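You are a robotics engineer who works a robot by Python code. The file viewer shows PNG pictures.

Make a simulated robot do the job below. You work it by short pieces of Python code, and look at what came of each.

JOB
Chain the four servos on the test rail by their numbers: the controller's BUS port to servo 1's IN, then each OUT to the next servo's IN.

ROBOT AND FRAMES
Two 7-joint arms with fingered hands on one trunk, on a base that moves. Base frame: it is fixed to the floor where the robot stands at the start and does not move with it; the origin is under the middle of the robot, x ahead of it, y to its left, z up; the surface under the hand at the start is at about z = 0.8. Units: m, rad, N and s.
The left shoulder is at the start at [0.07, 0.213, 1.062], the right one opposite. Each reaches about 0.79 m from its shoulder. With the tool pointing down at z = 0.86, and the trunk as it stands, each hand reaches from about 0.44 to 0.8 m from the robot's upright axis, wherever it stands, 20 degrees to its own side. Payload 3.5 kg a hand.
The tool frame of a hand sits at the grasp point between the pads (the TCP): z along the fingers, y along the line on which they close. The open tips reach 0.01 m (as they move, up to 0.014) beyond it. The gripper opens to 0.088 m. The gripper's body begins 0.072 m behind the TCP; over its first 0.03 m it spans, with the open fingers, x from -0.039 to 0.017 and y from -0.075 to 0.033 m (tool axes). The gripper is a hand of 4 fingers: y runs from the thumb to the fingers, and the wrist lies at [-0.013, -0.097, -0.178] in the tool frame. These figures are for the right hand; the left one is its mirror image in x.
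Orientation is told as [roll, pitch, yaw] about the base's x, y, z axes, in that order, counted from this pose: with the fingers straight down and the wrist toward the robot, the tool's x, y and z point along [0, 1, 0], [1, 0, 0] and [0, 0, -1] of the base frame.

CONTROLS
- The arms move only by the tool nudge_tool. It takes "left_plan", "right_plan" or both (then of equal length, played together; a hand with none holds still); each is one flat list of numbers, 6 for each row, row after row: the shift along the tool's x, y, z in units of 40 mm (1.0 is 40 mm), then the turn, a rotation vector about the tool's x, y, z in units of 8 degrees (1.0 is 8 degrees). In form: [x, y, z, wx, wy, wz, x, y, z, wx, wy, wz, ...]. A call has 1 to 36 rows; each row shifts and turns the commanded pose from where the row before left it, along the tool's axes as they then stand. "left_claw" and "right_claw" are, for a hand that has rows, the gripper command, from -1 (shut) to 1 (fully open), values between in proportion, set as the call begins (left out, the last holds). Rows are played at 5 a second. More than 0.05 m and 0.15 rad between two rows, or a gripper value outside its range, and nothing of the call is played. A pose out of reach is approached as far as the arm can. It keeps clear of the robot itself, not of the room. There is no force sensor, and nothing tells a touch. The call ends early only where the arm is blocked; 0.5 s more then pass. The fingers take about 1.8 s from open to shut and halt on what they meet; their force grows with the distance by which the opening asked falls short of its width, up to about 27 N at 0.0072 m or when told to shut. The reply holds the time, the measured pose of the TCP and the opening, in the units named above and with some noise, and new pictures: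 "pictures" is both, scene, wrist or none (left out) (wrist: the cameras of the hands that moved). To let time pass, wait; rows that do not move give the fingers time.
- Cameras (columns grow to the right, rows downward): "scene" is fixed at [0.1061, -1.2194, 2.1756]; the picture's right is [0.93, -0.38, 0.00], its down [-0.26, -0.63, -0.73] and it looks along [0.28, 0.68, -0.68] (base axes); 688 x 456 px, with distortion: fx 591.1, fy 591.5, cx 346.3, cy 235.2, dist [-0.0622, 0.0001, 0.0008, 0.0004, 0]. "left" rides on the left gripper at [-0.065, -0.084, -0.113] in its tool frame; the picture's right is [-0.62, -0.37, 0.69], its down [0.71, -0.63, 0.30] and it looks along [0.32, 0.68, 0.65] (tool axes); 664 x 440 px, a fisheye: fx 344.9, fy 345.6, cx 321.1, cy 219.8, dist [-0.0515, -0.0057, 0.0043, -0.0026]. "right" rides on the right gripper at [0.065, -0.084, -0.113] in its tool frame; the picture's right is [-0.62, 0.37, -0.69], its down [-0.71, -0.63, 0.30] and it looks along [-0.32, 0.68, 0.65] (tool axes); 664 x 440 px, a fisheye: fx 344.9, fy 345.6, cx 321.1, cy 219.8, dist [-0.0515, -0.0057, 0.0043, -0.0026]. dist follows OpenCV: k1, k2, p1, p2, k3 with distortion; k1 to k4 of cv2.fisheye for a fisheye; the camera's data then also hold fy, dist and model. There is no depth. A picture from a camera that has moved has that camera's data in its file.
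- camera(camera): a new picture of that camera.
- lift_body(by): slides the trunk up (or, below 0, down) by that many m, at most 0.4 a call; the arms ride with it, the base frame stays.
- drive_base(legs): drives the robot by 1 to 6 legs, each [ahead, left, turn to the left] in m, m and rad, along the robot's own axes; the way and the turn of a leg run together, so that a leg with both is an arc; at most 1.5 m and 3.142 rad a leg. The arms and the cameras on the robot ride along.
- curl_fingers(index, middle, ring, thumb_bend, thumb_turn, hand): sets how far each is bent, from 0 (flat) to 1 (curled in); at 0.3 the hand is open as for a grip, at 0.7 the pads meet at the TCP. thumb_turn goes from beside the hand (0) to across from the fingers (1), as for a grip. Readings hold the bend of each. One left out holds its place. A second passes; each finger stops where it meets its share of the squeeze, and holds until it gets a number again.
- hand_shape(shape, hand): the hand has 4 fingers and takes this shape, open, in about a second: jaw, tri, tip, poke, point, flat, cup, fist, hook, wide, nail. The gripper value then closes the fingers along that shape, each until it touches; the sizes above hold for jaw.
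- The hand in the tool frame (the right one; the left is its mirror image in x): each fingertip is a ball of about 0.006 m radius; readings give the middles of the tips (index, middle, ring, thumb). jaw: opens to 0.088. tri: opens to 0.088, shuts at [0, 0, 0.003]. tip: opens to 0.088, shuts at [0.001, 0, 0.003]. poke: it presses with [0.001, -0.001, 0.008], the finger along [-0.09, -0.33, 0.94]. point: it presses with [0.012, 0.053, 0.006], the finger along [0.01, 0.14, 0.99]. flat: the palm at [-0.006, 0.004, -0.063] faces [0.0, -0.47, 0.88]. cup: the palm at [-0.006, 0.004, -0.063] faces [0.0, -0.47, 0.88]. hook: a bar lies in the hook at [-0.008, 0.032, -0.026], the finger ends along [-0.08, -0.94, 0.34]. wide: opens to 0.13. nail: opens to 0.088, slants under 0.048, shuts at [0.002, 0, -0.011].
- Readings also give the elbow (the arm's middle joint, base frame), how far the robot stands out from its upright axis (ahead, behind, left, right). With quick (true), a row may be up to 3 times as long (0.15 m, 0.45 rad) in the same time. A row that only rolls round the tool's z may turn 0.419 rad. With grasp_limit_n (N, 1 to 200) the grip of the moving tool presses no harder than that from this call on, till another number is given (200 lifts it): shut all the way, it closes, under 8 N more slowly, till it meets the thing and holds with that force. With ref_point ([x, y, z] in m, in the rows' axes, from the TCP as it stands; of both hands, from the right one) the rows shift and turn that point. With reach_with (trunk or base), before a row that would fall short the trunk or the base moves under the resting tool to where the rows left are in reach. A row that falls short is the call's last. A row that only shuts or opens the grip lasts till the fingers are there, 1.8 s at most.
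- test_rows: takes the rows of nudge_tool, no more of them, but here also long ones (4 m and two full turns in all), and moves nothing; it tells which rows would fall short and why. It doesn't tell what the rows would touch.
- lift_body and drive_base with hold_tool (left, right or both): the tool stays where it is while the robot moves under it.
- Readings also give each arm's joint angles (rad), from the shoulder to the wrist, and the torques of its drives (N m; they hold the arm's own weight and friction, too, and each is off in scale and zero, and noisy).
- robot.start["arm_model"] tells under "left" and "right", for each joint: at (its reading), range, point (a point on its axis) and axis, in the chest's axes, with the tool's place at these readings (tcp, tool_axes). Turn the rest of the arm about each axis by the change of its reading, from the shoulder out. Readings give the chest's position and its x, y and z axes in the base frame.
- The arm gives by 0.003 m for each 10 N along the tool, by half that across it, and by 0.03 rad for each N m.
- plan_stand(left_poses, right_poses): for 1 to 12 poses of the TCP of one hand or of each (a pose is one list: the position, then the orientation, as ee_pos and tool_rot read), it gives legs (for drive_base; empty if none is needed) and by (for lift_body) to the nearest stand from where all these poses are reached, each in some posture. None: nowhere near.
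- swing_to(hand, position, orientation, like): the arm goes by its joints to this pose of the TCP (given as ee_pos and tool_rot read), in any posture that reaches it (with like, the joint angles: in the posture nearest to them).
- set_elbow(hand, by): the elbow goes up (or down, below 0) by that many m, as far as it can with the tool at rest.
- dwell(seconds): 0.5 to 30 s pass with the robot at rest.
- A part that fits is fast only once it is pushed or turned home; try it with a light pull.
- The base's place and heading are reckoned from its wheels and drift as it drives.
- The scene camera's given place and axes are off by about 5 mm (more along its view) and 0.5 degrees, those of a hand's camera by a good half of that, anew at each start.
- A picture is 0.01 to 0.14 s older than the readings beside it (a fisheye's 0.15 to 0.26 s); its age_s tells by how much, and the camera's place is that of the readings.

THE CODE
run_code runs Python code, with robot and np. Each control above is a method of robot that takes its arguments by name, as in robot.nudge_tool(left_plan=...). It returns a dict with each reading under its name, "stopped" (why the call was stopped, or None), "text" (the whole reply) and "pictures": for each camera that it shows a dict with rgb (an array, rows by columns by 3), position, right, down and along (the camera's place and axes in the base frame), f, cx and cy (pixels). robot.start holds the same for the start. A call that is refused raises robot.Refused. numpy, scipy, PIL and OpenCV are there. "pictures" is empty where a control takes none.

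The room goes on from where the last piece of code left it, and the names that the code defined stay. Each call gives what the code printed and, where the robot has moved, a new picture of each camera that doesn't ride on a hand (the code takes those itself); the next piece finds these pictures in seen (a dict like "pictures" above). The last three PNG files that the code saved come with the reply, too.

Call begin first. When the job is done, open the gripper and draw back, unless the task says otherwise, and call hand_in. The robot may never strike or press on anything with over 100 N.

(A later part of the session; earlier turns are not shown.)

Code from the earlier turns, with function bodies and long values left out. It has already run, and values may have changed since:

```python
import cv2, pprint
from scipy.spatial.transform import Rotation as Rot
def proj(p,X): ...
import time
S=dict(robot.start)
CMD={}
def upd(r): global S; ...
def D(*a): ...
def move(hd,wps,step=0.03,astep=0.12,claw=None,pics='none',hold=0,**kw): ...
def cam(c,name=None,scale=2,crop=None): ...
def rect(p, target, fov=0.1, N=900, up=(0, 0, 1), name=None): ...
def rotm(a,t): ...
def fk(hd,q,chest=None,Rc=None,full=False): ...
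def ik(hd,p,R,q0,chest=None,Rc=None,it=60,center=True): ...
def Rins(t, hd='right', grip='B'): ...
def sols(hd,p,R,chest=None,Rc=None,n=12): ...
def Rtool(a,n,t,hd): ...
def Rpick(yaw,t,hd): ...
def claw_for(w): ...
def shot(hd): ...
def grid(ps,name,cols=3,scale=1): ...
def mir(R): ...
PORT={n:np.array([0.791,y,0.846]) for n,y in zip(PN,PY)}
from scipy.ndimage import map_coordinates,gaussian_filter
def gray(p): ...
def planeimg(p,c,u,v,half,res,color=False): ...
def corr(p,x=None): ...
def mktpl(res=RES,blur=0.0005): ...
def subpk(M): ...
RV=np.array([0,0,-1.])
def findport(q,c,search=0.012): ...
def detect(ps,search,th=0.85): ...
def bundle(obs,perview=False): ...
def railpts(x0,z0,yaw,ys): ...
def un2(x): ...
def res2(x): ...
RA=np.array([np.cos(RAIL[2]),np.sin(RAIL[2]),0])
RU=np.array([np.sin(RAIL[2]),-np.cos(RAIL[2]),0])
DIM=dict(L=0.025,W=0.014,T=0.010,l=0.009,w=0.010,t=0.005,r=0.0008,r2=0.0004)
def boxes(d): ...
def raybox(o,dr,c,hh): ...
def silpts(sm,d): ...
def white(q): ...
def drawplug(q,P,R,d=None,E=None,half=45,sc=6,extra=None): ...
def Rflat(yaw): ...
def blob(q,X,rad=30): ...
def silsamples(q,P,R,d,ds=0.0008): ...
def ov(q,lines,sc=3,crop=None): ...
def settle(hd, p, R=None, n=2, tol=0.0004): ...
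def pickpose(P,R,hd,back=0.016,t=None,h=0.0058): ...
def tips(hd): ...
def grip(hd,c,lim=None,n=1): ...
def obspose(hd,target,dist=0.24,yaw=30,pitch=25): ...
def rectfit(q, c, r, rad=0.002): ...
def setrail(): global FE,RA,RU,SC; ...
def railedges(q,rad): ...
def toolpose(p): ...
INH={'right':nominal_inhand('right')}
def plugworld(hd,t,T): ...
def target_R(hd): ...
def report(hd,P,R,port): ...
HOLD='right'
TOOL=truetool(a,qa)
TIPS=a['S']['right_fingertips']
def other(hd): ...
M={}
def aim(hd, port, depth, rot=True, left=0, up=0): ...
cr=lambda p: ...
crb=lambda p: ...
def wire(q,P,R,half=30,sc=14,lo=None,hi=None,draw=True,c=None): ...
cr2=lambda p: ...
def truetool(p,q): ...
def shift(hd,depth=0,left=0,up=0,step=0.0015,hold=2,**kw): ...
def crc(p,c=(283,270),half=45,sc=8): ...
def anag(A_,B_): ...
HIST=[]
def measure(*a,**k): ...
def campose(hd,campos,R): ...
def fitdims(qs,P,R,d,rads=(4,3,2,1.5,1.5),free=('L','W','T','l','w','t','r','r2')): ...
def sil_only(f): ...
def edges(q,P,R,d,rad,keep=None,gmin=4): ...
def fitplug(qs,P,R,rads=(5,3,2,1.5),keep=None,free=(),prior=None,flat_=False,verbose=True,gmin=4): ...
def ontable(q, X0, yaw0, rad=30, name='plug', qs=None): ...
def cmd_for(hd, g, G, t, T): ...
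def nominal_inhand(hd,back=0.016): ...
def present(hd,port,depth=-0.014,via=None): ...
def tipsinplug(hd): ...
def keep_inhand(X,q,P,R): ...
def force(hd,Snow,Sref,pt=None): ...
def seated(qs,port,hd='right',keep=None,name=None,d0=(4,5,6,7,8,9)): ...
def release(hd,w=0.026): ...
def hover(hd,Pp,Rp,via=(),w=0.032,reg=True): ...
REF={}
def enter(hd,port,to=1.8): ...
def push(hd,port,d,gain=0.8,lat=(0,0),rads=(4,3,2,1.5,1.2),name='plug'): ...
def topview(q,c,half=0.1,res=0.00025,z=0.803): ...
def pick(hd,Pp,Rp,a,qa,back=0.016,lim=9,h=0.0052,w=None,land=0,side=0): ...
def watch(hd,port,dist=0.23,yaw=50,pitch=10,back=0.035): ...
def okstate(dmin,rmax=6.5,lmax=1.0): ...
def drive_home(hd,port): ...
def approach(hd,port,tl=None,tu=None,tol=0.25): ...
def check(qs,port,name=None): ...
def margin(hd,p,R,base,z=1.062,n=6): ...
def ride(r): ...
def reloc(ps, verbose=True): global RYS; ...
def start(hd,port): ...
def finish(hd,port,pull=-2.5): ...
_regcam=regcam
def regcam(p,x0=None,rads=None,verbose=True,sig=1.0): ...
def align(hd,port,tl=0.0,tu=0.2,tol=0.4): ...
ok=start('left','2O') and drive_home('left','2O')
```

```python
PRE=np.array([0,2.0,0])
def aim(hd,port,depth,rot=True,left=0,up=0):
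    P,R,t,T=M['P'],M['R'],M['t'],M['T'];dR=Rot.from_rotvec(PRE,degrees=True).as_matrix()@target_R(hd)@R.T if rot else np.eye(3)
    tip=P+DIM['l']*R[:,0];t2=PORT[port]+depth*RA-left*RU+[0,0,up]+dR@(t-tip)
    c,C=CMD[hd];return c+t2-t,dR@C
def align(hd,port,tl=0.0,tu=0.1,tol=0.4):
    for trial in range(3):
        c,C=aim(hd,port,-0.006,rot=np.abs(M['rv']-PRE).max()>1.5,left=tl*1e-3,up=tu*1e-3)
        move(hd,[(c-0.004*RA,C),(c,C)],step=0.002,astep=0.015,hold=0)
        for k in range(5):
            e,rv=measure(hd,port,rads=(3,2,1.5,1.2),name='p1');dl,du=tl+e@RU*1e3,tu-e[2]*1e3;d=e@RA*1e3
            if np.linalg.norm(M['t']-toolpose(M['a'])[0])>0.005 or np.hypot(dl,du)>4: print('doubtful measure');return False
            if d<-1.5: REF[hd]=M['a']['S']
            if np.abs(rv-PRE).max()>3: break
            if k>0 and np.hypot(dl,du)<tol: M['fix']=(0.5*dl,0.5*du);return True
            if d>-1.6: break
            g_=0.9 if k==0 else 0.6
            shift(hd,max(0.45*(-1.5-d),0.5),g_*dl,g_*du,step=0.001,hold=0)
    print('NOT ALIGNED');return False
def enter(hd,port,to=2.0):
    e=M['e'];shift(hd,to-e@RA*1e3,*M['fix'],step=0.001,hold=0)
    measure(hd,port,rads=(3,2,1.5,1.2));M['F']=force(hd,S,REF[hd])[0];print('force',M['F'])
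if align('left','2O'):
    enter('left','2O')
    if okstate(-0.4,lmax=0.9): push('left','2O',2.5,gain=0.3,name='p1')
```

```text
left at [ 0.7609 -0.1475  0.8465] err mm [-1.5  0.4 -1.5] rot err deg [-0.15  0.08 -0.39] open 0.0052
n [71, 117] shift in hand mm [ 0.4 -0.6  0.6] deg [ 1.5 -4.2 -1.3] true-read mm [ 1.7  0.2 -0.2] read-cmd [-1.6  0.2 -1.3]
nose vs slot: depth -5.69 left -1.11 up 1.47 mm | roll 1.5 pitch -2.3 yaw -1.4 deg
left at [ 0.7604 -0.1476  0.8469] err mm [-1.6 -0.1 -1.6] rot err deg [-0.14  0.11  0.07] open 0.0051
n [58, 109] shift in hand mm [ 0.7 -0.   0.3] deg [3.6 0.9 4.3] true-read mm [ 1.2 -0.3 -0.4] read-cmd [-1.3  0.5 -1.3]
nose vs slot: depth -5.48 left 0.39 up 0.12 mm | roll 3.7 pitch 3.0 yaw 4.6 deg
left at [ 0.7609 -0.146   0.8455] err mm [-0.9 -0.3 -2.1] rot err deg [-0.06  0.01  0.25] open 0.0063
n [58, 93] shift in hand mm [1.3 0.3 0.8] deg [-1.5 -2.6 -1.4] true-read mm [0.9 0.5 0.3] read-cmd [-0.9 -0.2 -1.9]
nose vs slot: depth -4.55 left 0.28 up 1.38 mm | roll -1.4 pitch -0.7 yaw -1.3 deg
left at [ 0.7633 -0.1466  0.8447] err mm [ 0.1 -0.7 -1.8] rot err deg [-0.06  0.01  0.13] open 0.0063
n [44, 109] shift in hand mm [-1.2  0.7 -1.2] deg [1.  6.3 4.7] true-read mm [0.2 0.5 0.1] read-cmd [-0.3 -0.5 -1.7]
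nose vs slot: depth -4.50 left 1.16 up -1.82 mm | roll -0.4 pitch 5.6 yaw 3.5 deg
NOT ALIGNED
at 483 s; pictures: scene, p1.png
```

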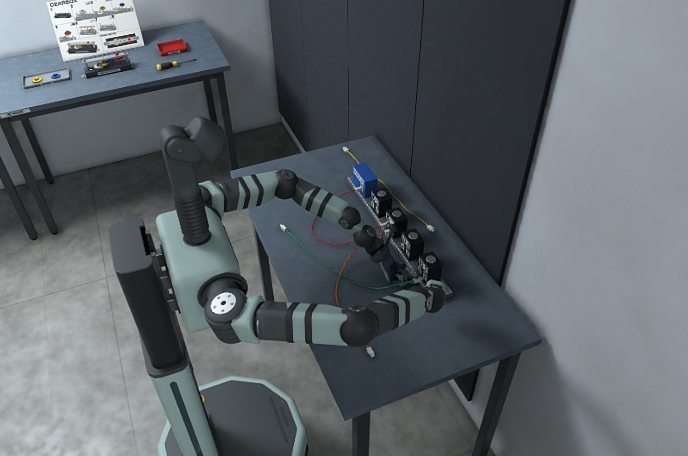

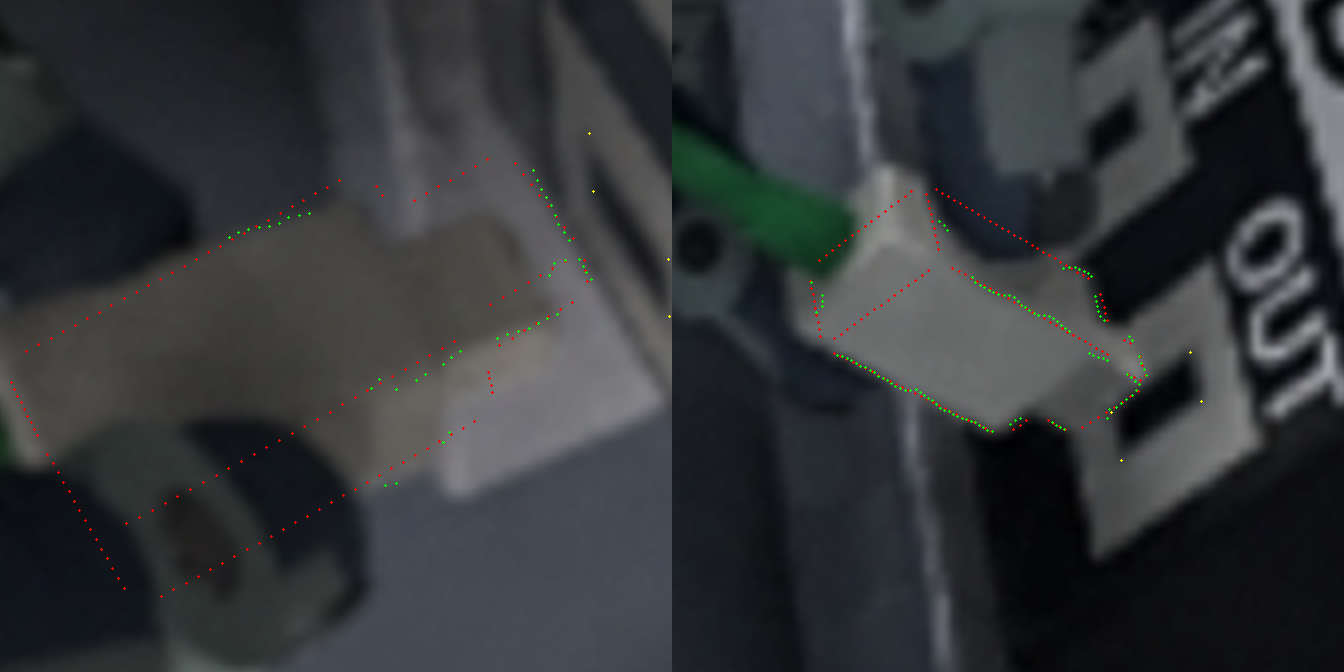

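```python
def feat(q):
    if 'ft' not in q:
        f=q['rgb'].astype(np.float32);g=f.mean(2)
        q['ft']=np.dstack([g,gaussian_filter(np.clip(f[...,0]-f[...,2],-25,25),0.5)*2.0,np.clip(f[...,1]-(f[...,0]+f[...,2])/2,-25,25)*0.7]).astype(np.float32)
    return q['ft']
def edges(q,P,R,d,rad,keep=None,gmin=4):
    sm=silsamples(q,P,R,d,0.0006);X=silpts(sm,d)
    if keep is not None: m=keep(X,q,P,R);sm=sm[m];X=X[m]
    if len(sm)==0: return sm,np.zeros((0,2)),np.zeros((0,2)),np.zeros(0)
    uv=proj(q,X@R.T+P)
    ax=np.argmin(np.abs(sm[:,1:4]),1);tg=proj(q,(X+0.0005*np.eye(3)[ax])@R.T+P)-uv;tl=np.linalg.norm(tg,axis=1);tg/=tl[:,None]
    nn=np.c_[tg[:,1],-tg[:,0]];sg=np.sign(((proj(q,(X+0.0005*sm[:,4:7])@R.T+P)-uv)*nn).sum(1)+1e-9);nn*=sg[:,None]
    ts=np.arange(-rad-1.5,rad+1.51,0.25);I=0;f=feat(q)
    for o_ in(-0.9,0,0.9):
        Q=uv[:,None]+ts[None,:,None]*nn[:,None]+o_*tg[:,None]
        I=I+cv2.remap(f,Q[...,0].astype(np.float32),Q[...,1].astype(np.float32),cv2.INTER_CUBIC,borderMode=cv2.BORDER_REPLICATE)/3
    Gc=gaussian_filter(-np.gradient(I,0.25,axis=1),(0,1.5,0));inn=sm[:,7]==1
    G=np.sqrt((Gc**2).sum(2))
    # outline: the inside should be brighter or warmer than the outside
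    good=(Gc[...,0]>0)|(Gc[...,1]>1.5)|inn[:,None]
    pk=np.zeros_like(G,bool);pk[:,1:-1]=(G[:,1:-1]>=G[:,:-2])&(G[:,1:-1]>=G[:,2:])
    Wt=np.where(pk,np.minimum(G,25)*np.exp(-0.5*(ts/rad)**2)*np.where(good,1,0.3),-1)
    k=np.argmax(Wt[:,5:-5],1)+5;ar=np.arange(len(k))
    g0,g1,g2=G[ar,k-1],G[ar,k],G[ar,k+1];ok=pk[ar,k]&(g1>gmin)&(uv.min(1)>2)&(uv[:,0]<661)&(uv[:,1]<437)
    t=ts[k]+0.25*0.5*(g0-g2)/np.minimum(g0-2*g1+g2,-1e-6)
    w=np.sqrt(np.minimum(1,g1/14)*np.minimum(1,tl*1.2))*np.where(inn,0.5,1)*np.where(good[ar,k],1,0.6)
    return sm[ok],(uv+t[:,None]*nn)[ok],nn[ok],w[ok]
def score(qs,P,R,E):
    sc=0
    for q,(sm,uv,nn,w) in zip(qs,E):
        if len(sm): r_=((proj(q,silpts(sm,DIM)@R.T+P)-uv)*nn).sum(1);sc+=(w*np.exp(-r_**2/0.5)).sum()
    return sc
INH0={}
def solve(hd,a,qa,qb,starts,rads=(3,2,1.5,1.2)):
    global TOOL,TIPS,HOLD
    HOLD=hd;TOOL=truetool(a,qa);TIPS=a['S'][hd+'_fingertips'];t,T=TOOL;res=[]
    for p_,r_ in starts:
        P0,R0_=t+T@p_,T@r_
        pr=lambda P,R:np.r_[(P-P0)/0.002,Rot.from_matrix(R@R0_.T).as_rotvec()/0.06]*0.3
        P,R,d,E=fitplug([qa,qb],P0,R0_,rads=rads,keep=keep_inhand,verbose=False,prior=pr)
        res.append((score([qa,qb],P,R,E),P,R,E))
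    return max(res,key=lambda r:r[0]),[round(r[0]) for r in res]
def variants(p_,r_):
    out=[(p_,r_)];piv=p_-0.015*r_[:,0]
    for rv,da in (([0,0,4],0),([0,0,-4],0),([0,0,0],-0.002),([0,0,0],0.0015)):
        dR=Rot.from_rotvec(r_@np.radians(rv)).as_matrix();out.append((piv+dR@(p_-piv)+da*r_[:,0],dR@r_))
    return out
def measure(hd,port,rads=(3,2,1.5,1.2),name='plug',verbose=False,fresh=False):
    upd(robot.dwell(seconds=0.5))
    a=cam(hd);a['hd']=hd;b=cam(other(hd));b['hd']=other(hd)
    qa,qb=regcam(a,verbose=verbose),regcam(b,verbose=verbose)
    if min(qa['nin'],qb['nin'])<60 or max(qa['med'],qb['med'])>0.2: print('weak registration',qa['nin'],qa['med'],qb['nin'],qb['med'])
    st=variants(*INH[hd])
    if fresh: st+=variants(INH[hd][0]-0.002*INH[hd][1][:,2],INH[hd][1])
    else: st+=[INH0[hd]]
    (sc,P,R,E),al=solve(hd,a,qa,qb,st,rads);t,T=TOOL;P0,R0_=plugworld(hd,t,T)
    print('scores',al,'shift in hand mm',np.round((P-P0)*1e3,1),'deg',np.round(np.degrees(Rot.from_matrix(R@R0_.T).as_rotvec()),1))
    INH[hd]=(T.T@(P-t),T.T@R)
    if fresh: INH0[hd]=INH[hd]
    e,rv=report(hd,P,R,port)
    M.update(a=a,b=b,qa=qa,qb=qb,P=P,R=R,t=t,T=T,e=e,rv=rv);HIST.append(dict(M,cmd=CMD[hd]))
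    if name:
        sl=[PORT[port]+u*0.0029*RU+v*0.0052*RV for u in(-1,1) for v in(-1,1)]
        grid([drawplug(q,P,R,DIM,e_,half=42,sc=8,extra=sl) for q,e_ in zip([qa,qb],E)],name,2)
    return e,rv
k0=[i for i,h_ in enumerate(HIST) if h_['a']['hd']=='left' and abs(h_['P'][1]+0.15)<0.02][0];h0=HIST[k0]
INH0['left']=(h0['T'].T@(h0['P']-h0['t']),h0['T'].T@h0['R'])
t0=time.time();ims=[]
for h_ in HIST[-5:]:
    (sc,P,R,E),al=solve('left',h_['a'],h_['qa'],h_['qb'],variants(*INH0['left']));print(al);report('left',P,R,'2O')
    ims+=[drawplug(q,P,R,DIM,e_,half=42,sc=6) for q,e_ in zip([h_['qa'],h_['qb']],E)]
t,T=TOOL;INH['left']=(T.T@(P-t),T.T@R);print(time.time()-t0)
grid(ims[-6:],'cmp',2)
```

```text
[110, 111, 110, 110, 111]
nose vs slot: depth -4.44 left -0.08 up -0.65 mm | roll -2.4 pitch 3.0 yaw -2.3 deg
[95, 94, 95, 109, 94]
nose vs slot: depth -6.75 left -1.54 up 1.47 mm | roll 1.5 pitch -2.4 yaw -2.8 deg
[108, 66, 110, 110, 75]
nose vs slot: depth -7.88 left -1.49 up 1.27 mm | roll 3.8 pitch -1.7 yaw -1.7 deg
[106, 105, 105, 106, 67]
nose vs slot: depth -8.01 left -0.63 up 1.31 mm | roll -0.7 pitch -1.2 yaw -5.3 deg
[114, 114, 114, 114, 79]
nose vs slot: depth -6.72 left -1.32 up 0.15 mm | roll -0.8 pitch -1.2 yaw -5.6 deg
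4.804805278778076
at 483 s; pictures: cmp.png
```

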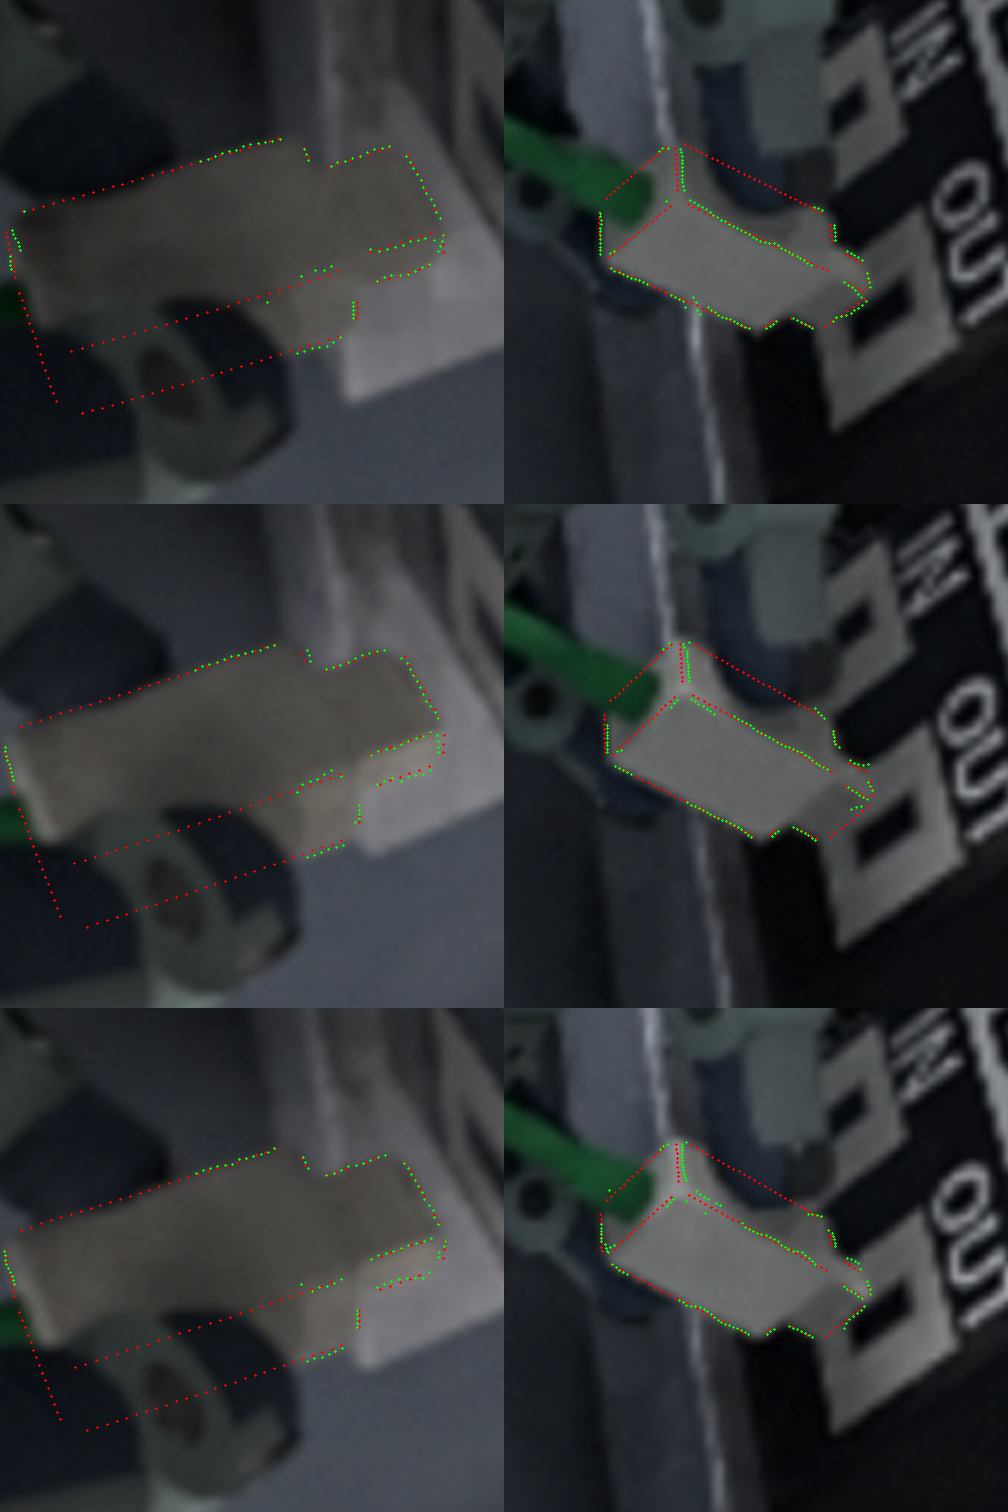

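```python
import inspect
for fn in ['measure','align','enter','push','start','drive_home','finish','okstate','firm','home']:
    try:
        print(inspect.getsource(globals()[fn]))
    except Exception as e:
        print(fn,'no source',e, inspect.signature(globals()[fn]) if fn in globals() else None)
r=measure('left','2O')
print(M)
```

```text
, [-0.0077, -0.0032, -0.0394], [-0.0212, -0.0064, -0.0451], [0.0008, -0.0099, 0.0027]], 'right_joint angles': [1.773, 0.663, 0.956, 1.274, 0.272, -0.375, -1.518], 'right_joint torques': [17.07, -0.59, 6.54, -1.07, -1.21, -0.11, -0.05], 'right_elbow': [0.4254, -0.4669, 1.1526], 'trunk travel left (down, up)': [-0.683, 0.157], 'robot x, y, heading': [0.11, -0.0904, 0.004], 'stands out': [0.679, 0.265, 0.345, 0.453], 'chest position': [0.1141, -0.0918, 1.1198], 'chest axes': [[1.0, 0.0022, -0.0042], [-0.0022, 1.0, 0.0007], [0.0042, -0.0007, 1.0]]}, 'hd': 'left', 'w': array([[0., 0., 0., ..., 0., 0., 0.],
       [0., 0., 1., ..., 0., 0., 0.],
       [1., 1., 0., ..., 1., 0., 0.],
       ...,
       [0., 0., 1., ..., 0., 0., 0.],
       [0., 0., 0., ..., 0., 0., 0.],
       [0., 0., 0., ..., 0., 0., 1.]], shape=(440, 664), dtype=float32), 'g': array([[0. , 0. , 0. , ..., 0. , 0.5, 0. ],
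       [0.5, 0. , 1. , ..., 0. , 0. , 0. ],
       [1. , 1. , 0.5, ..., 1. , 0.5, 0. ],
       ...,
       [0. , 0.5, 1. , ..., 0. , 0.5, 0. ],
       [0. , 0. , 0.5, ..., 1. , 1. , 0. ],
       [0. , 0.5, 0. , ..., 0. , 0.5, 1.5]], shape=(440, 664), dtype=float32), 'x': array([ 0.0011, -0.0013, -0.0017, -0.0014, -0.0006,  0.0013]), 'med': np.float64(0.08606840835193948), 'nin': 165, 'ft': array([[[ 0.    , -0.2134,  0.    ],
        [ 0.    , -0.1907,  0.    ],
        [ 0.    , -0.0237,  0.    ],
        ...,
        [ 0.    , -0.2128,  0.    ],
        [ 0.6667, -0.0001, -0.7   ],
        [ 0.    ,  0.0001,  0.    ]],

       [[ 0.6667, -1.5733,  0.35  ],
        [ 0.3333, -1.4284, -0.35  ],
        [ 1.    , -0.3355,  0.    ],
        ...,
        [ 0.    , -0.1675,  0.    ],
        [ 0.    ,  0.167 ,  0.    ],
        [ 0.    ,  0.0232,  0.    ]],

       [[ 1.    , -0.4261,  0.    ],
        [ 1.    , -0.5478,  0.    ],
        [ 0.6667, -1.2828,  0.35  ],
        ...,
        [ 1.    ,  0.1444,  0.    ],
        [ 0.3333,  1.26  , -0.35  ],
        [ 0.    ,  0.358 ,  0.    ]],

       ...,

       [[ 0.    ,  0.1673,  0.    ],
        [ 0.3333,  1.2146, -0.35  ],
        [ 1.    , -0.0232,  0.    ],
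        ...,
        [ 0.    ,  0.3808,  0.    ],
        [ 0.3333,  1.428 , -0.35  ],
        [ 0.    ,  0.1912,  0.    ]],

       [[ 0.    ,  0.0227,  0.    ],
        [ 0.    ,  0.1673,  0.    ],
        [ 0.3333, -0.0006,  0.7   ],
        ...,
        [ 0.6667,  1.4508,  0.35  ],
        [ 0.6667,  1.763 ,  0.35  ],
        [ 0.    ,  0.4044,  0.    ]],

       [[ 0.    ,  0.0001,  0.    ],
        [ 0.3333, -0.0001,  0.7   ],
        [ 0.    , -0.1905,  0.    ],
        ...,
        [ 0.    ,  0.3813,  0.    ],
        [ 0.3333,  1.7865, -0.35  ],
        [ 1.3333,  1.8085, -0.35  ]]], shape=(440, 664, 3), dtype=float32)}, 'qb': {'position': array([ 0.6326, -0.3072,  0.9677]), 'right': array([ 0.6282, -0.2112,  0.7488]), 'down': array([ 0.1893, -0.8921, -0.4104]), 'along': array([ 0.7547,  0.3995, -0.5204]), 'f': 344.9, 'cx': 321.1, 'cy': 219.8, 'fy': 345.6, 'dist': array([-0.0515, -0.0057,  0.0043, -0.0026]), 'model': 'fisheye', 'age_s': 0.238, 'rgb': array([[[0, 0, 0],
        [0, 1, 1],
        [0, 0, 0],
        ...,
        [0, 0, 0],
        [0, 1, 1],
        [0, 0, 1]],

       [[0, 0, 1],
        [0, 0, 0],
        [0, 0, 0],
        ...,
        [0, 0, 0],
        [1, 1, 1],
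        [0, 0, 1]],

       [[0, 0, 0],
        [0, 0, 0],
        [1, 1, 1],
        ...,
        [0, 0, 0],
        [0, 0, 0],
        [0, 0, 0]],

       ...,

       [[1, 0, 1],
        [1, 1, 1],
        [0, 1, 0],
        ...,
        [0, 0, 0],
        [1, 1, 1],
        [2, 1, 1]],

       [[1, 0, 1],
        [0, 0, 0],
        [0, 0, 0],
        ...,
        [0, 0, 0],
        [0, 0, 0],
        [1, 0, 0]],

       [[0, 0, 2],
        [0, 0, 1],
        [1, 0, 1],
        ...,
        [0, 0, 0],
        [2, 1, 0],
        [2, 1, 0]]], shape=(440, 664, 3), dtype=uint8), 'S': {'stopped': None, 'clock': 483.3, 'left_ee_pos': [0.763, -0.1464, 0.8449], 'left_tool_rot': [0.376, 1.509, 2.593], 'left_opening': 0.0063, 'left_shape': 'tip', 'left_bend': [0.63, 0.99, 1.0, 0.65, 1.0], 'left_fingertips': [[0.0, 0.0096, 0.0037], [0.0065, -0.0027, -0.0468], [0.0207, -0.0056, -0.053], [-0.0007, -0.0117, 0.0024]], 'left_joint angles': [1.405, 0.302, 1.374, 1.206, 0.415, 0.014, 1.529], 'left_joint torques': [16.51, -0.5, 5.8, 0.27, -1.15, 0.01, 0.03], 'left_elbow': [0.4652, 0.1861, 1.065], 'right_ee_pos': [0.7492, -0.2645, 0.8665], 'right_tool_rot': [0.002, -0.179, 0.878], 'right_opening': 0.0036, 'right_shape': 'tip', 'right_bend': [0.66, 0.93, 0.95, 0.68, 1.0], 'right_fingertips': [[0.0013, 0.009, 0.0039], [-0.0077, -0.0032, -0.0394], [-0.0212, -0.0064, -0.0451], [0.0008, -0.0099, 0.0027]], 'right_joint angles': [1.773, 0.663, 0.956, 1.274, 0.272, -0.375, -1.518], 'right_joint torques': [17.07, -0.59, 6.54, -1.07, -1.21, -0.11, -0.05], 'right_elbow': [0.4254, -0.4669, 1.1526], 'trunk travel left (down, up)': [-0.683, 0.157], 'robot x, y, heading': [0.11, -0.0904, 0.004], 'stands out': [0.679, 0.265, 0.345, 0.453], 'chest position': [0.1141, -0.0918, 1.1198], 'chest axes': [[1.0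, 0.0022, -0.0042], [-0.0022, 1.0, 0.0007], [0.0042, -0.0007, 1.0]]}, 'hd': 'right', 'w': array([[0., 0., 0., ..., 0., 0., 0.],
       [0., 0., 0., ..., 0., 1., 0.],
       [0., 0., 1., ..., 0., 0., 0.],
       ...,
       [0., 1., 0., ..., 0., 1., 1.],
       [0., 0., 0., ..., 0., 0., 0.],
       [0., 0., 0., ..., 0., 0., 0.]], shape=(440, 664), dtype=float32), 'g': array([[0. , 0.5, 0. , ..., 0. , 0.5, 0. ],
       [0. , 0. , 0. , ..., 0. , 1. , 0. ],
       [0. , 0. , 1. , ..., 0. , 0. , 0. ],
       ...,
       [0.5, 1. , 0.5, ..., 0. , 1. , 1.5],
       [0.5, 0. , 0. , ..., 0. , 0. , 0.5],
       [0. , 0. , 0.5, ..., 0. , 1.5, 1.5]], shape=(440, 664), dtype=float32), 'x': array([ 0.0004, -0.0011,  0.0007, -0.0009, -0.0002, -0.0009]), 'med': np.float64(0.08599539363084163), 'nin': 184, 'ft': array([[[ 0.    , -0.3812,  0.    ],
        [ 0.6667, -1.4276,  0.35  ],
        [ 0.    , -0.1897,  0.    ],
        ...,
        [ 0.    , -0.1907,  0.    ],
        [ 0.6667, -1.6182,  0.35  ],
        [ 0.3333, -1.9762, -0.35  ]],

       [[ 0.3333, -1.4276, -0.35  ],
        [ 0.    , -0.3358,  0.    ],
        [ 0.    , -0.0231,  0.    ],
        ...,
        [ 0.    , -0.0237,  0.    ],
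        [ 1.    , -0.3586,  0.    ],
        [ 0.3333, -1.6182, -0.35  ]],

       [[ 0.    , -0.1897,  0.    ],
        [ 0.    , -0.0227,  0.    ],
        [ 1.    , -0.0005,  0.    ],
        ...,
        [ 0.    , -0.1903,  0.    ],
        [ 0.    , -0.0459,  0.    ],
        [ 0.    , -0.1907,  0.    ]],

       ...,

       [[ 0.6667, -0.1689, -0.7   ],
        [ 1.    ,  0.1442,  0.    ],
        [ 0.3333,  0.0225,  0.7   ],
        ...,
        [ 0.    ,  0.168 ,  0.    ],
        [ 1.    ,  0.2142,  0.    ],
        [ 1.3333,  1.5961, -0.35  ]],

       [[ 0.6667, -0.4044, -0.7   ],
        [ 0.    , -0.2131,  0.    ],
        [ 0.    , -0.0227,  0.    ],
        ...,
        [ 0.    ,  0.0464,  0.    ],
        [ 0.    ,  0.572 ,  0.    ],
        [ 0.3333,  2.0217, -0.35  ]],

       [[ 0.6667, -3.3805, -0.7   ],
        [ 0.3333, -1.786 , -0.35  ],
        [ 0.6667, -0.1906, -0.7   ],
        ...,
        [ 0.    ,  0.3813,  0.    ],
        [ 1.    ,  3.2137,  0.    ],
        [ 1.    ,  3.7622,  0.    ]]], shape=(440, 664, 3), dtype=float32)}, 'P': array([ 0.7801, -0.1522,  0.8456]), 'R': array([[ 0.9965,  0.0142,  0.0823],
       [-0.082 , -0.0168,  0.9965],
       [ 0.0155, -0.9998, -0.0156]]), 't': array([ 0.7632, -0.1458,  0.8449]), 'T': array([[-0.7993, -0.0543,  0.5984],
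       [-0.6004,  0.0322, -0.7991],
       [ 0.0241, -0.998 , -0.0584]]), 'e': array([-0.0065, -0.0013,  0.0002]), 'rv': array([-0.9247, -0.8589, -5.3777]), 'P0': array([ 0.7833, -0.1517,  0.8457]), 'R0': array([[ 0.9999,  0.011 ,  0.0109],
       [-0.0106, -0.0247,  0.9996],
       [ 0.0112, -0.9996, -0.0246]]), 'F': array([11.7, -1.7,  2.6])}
at 483 s; pictures: scene, plug.png
```

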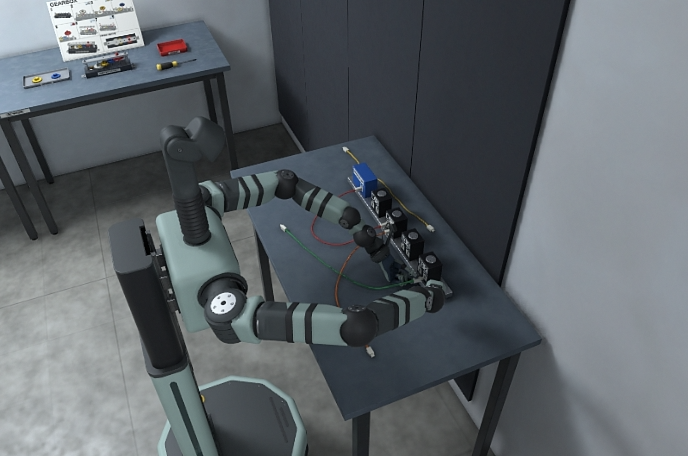

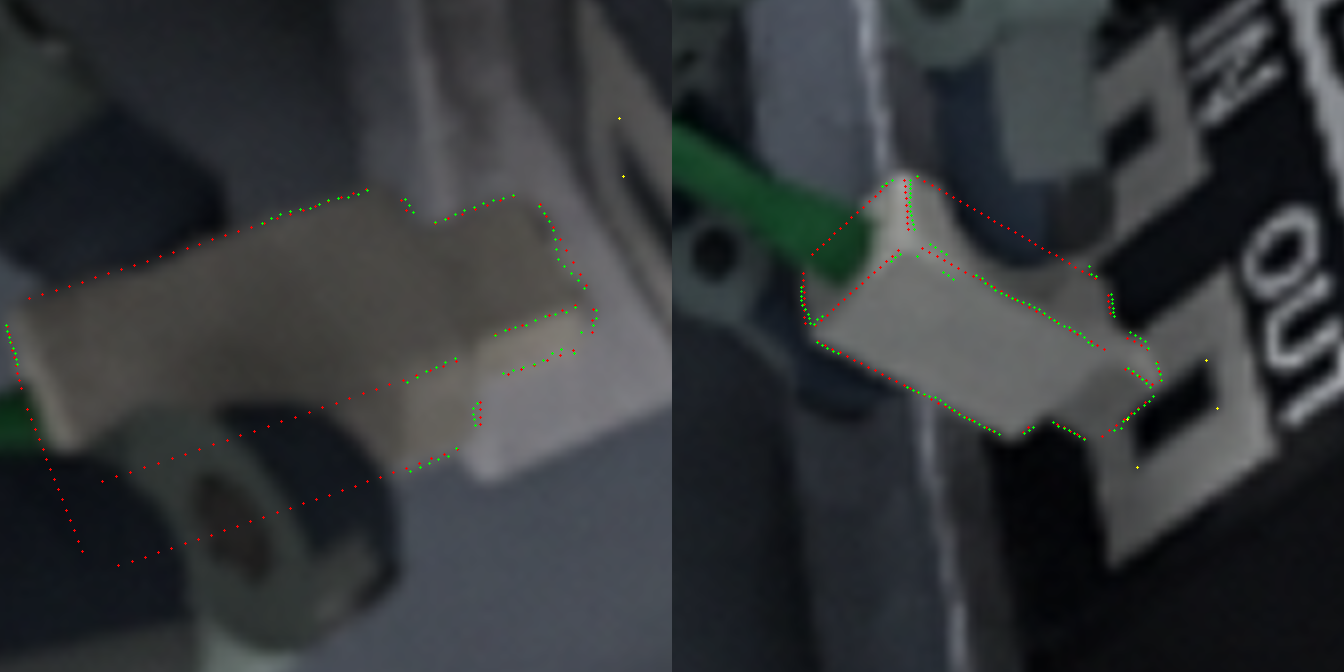

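```python
print(PRE if 'PRE' in globals() else None)
align('left','2O')
```

```text
[0. 2. 0.]
left at [ 0.7612 -0.1477  0.8455] err mm [-2.  -0.7 -2.3] rot err deg [-0.15 -0.12  0.  ] open 0.0063
scores [95, 109, 94, 110, 92, 92] shift in hand mm [-0.2 -0.3 -0.1] deg [-0.3 -0.  -1.4]
nose vs slot: depth -6.47 left -0.81 up -0.30 mm | roll -0.4 pitch 1.7 yaw -1.5 deg
left at [ 0.765  -0.1473  0.8458] err mm [-0.4 -1.1 -2.3] rot err deg [-0.14 -0.12 -0.05] open 0.0063
scores [110, 110, 110, 110, 109, 110] shift in hand mm [0.  0.1 0.1] deg [-0.6 -0.8  0.2]
nose vs slot: depth -4.24 left 0.05 up 0.32 mm | roll -1.1 pitch 1.0 yaw -1.3 deg
at 488 s; pictures: scene, p1.png
```

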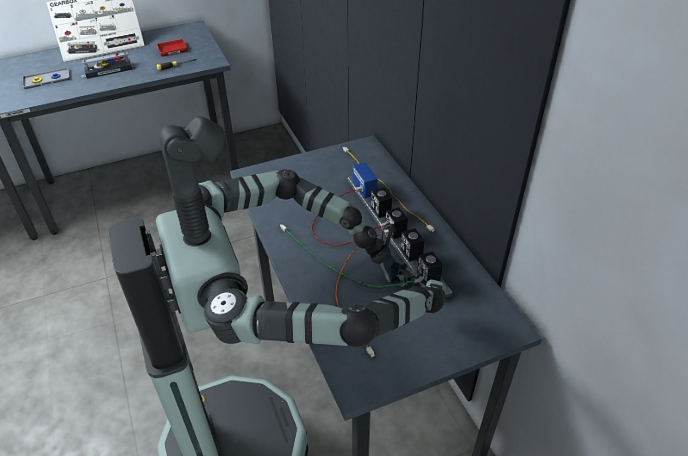

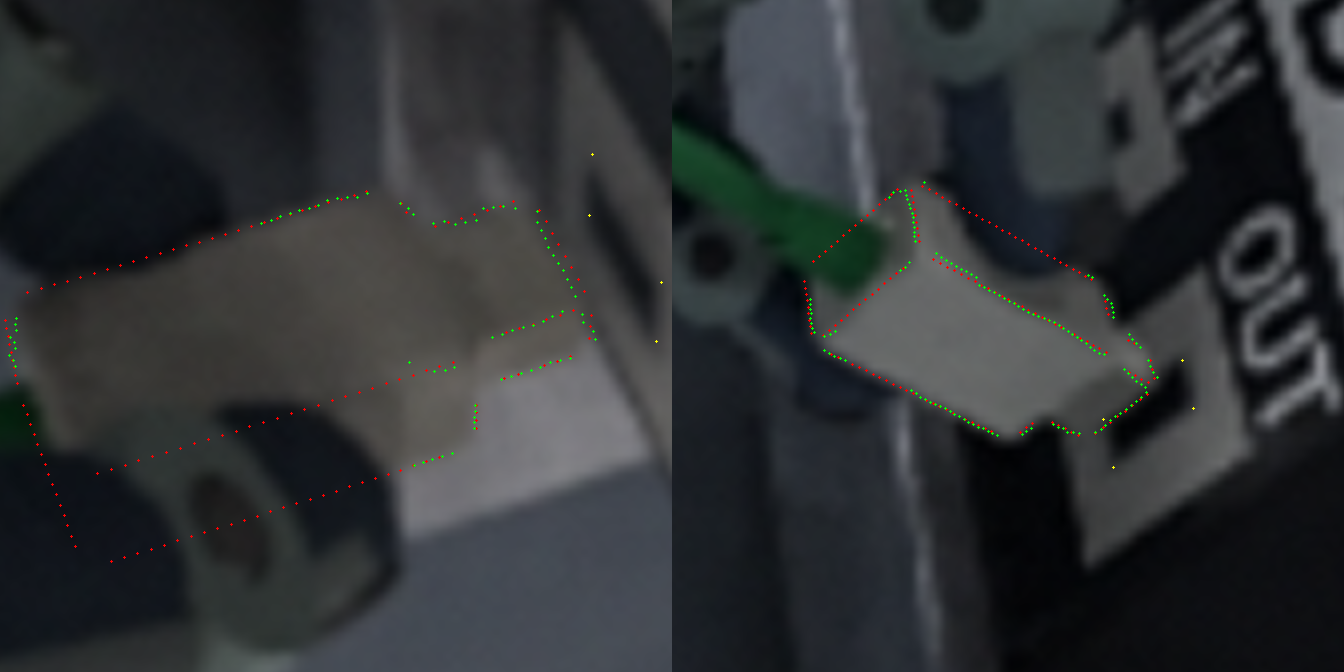

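```python
enter('left','2O')
```

```text
left at [ 0.7697 -0.1467  0.8465] err mm [-2.  -0.5 -1.5] rot err deg [-0.19 -0.23 -0.11] open 0.006
scores [76, 76, 76, 78, 73, 76] shift in hand mm [-0.3 -0.4 -0.1] deg [ 2.4  1.7 -2.9]
nose vs slot: depth 0.88 left -0.27 up -0.02 mm | roll 1.3 pitch 2.8 yaw -4.2 deg
force [ 1.8 -0.4 -0.2]
at 490 s; pictures: scene, plug.png
```

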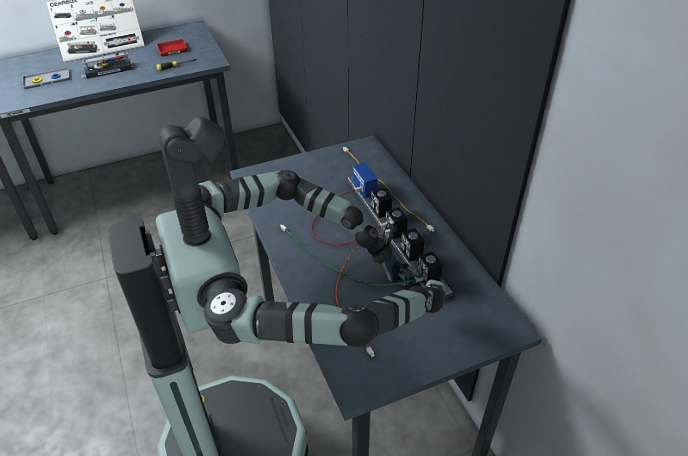

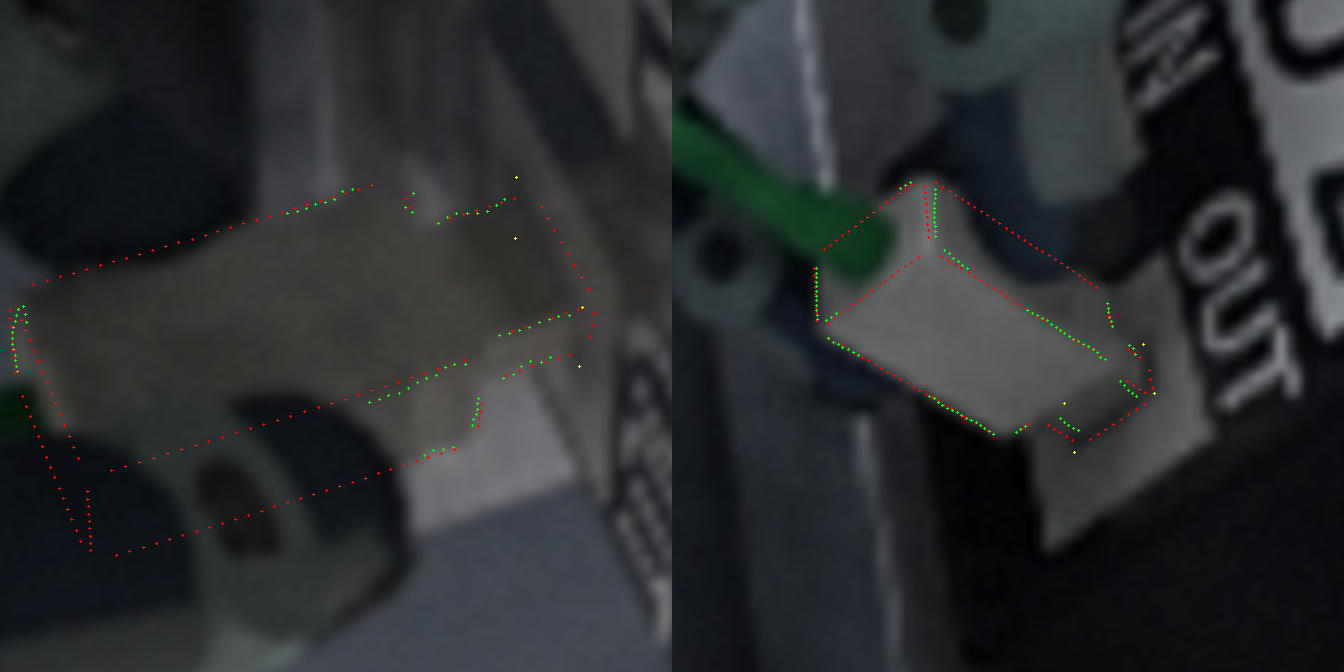

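```python
push('left','2O',2.0,gain=0.4,name='p1')
push('left','2O',2.0,gain=0.4,name='p2')
```

```text
left at [ 0.7719 -0.1463  0.8461] err mm [-1.8  0.5 -1.5] rot err deg [-0.22 -0.22 -0.17] open 0.0055
scores [90, 90, 82, 91, 83, 90] shift in hand mm [-0.8  0.4  0.3] deg [-0.6 -3.7  0.2]
nose vs slot: depth 1.48 left -0.34 up -0.03 mm | roll 0.9 pitch -0.9 yaw -4.0 deg
force [2.9 0.2 0.6] tips [[-13.3, 10.5, 3.1], [-14.0, -11.9, 2.2]]
left at [ 0.7723 -0.1468  0.8458] err mm [-3.4  0.6 -1.9] rot err deg [-0.12  0.11 -0.22] open 0.007
scores [65, 65, 66, 78, 65, 67] shift in hand mm [-0.5  0.2  0.3] deg [1.2 0.8 1.2]
nose vs slot: depth 1.52 left -0.29 up -0.11 mm | roll 2.1 pitch 0.1 yaw -3.0 deg
force [ 6.9 -1.3 -0.4] tips [[-12.5, 9.4, 2.9], [-13.6, -11.3, 2.6]]
at 493 s; pictures: scene, p1.png, p2.png
```

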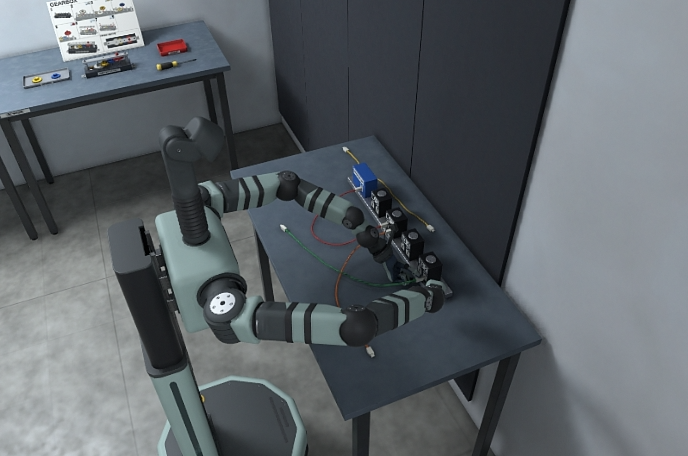

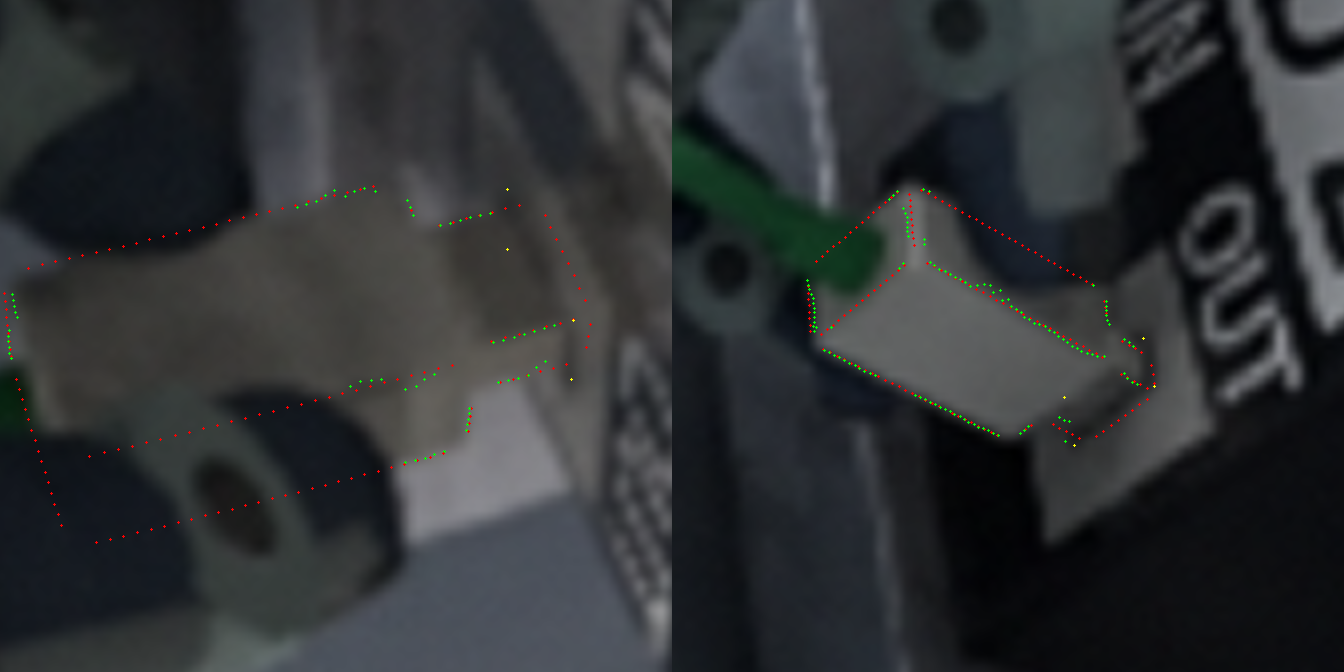

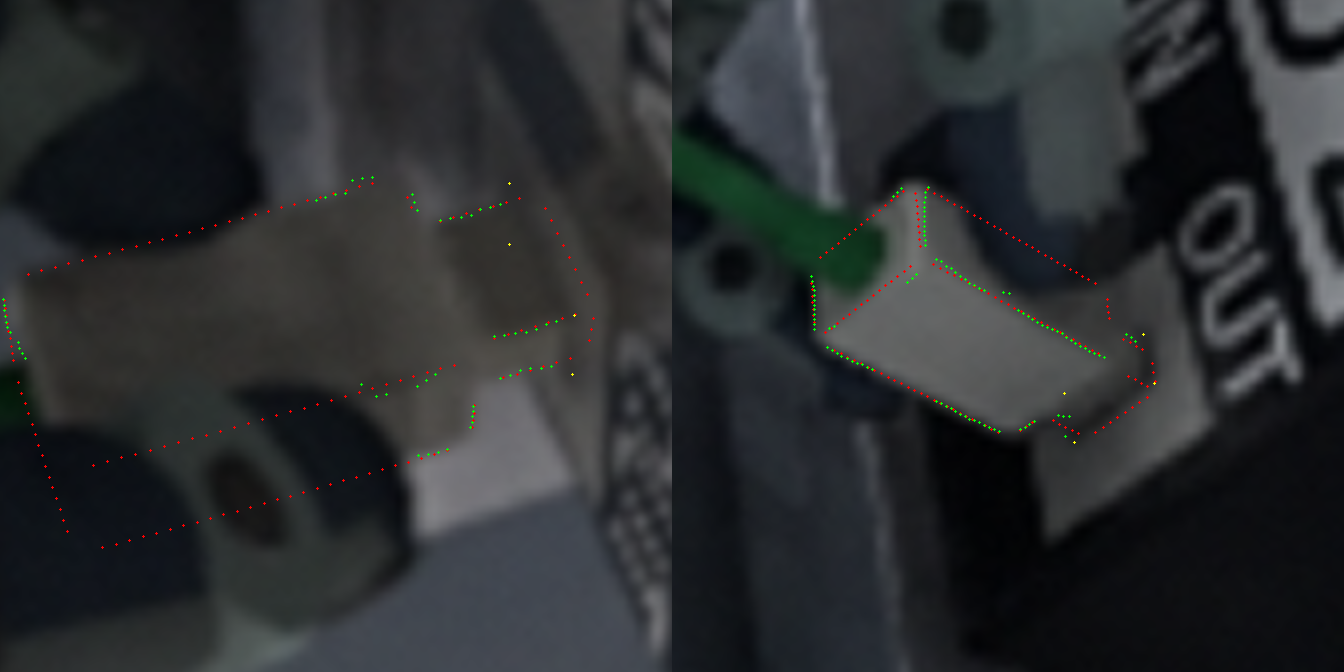

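```python
push('left','2O',1.5,gain=0.3,name='p1')
```

```text
left at [ 0.7729 -0.1474  0.8464] err mm [-4.3  0.4 -1.3] rot err deg [-0.16  0.01 -0.22] open 0.0066
scores [72, 72, 72, 73, 73, 73] shift in hand mm [-0.2  0.2 -0.4] deg [-3.5  1.3  1.5]
nose vs slot: depth 2.70 left -0.20 up -0.11 mm | roll -1.5 pitch 1.4 yaw -1.5 deg
force [ 7.7 -1.7 -1.3] tips [[-13.6, 10.7, 2.0], [-13.6, -11.6, 2.0]]
at 494 s; pictures: scene, p1.png
```

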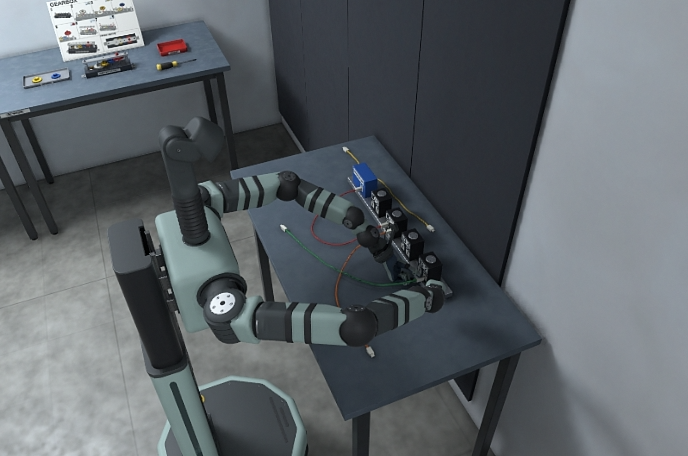

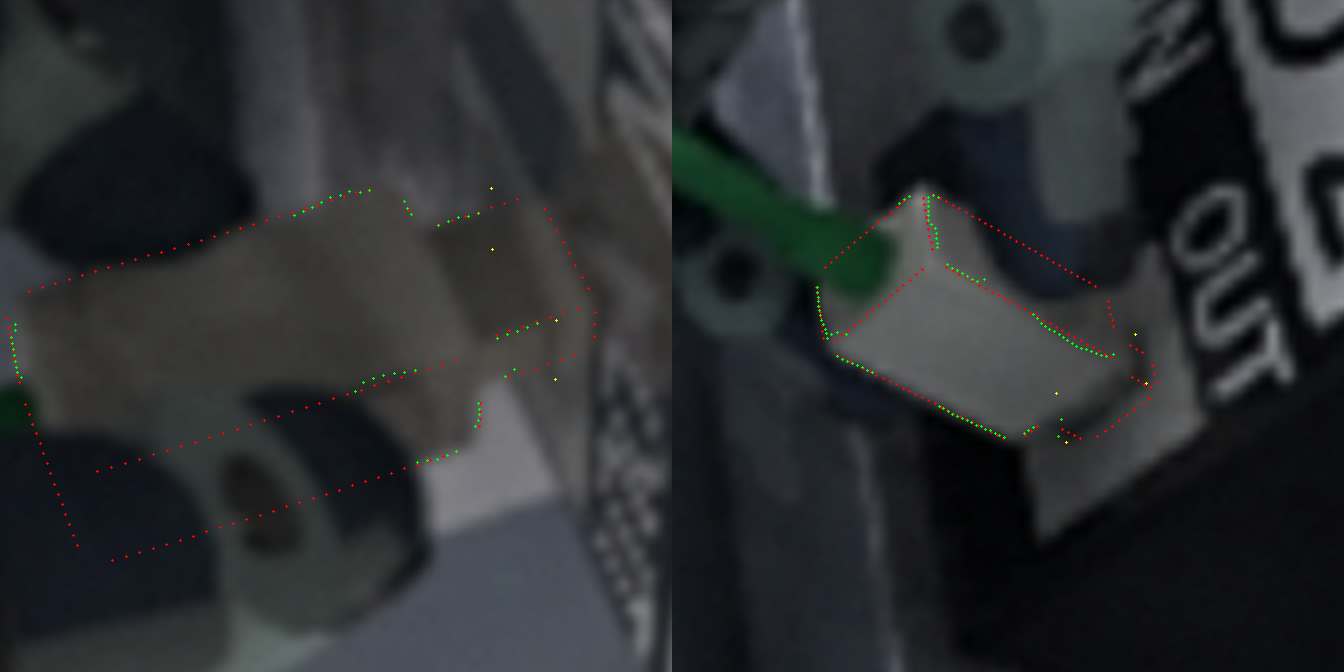

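```python
r=drive_home('left','2O'); print(r)
```

```text
left at [ 0.7733 -0.1497  0.8458] err mm [-6.9 -1.7 -1.7] rot err deg [-0.16  0.07 -0.33] open 0.0066
scores [71, 71, 71, 71, 59, 59] shift in hand mm [-0.4  0.7 -0. ] deg [1.4 0.1 3. ]
nose vs slot: depth 3.31 left -0.46 up -0.18 mm | roll -0.1 pitch 1.5 yaw 1.3 deg
force [ 9.7 -2.  -1.2] tips [[-13.1, 10.7, 1.8], [-13.0, -11.5, 2.3]]
open 0.0066 [0.0001, 0.0101, 0.0041] [-0.0007, -0.0102, 0.0025] [ 0.7734 -0.1499  0.8458]
left at [ 0.7787 -0.1489  0.8472] err mm [-5.  -1.2  0. ] rot err deg [-0.18  0.01 -0.34] open 0.006
scores [46, 47, 47, 47, 45, 47] shift in hand mm [-0.  -0.5  0. ] deg [-1.3 -1.7 -2. ]
nose vs slot: depth 7.83 left -0.57 up 0.09 mm | roll -1.4 pitch -0.2 yaw -0.6 deg
force [ 8.5 -1.6 -1.9] tips [[-12.8, 10.3, 2.8], [-11.6, -10.0, 2.4]]
True
at 497 s; pictures: scene, p1.png, plug.png
```

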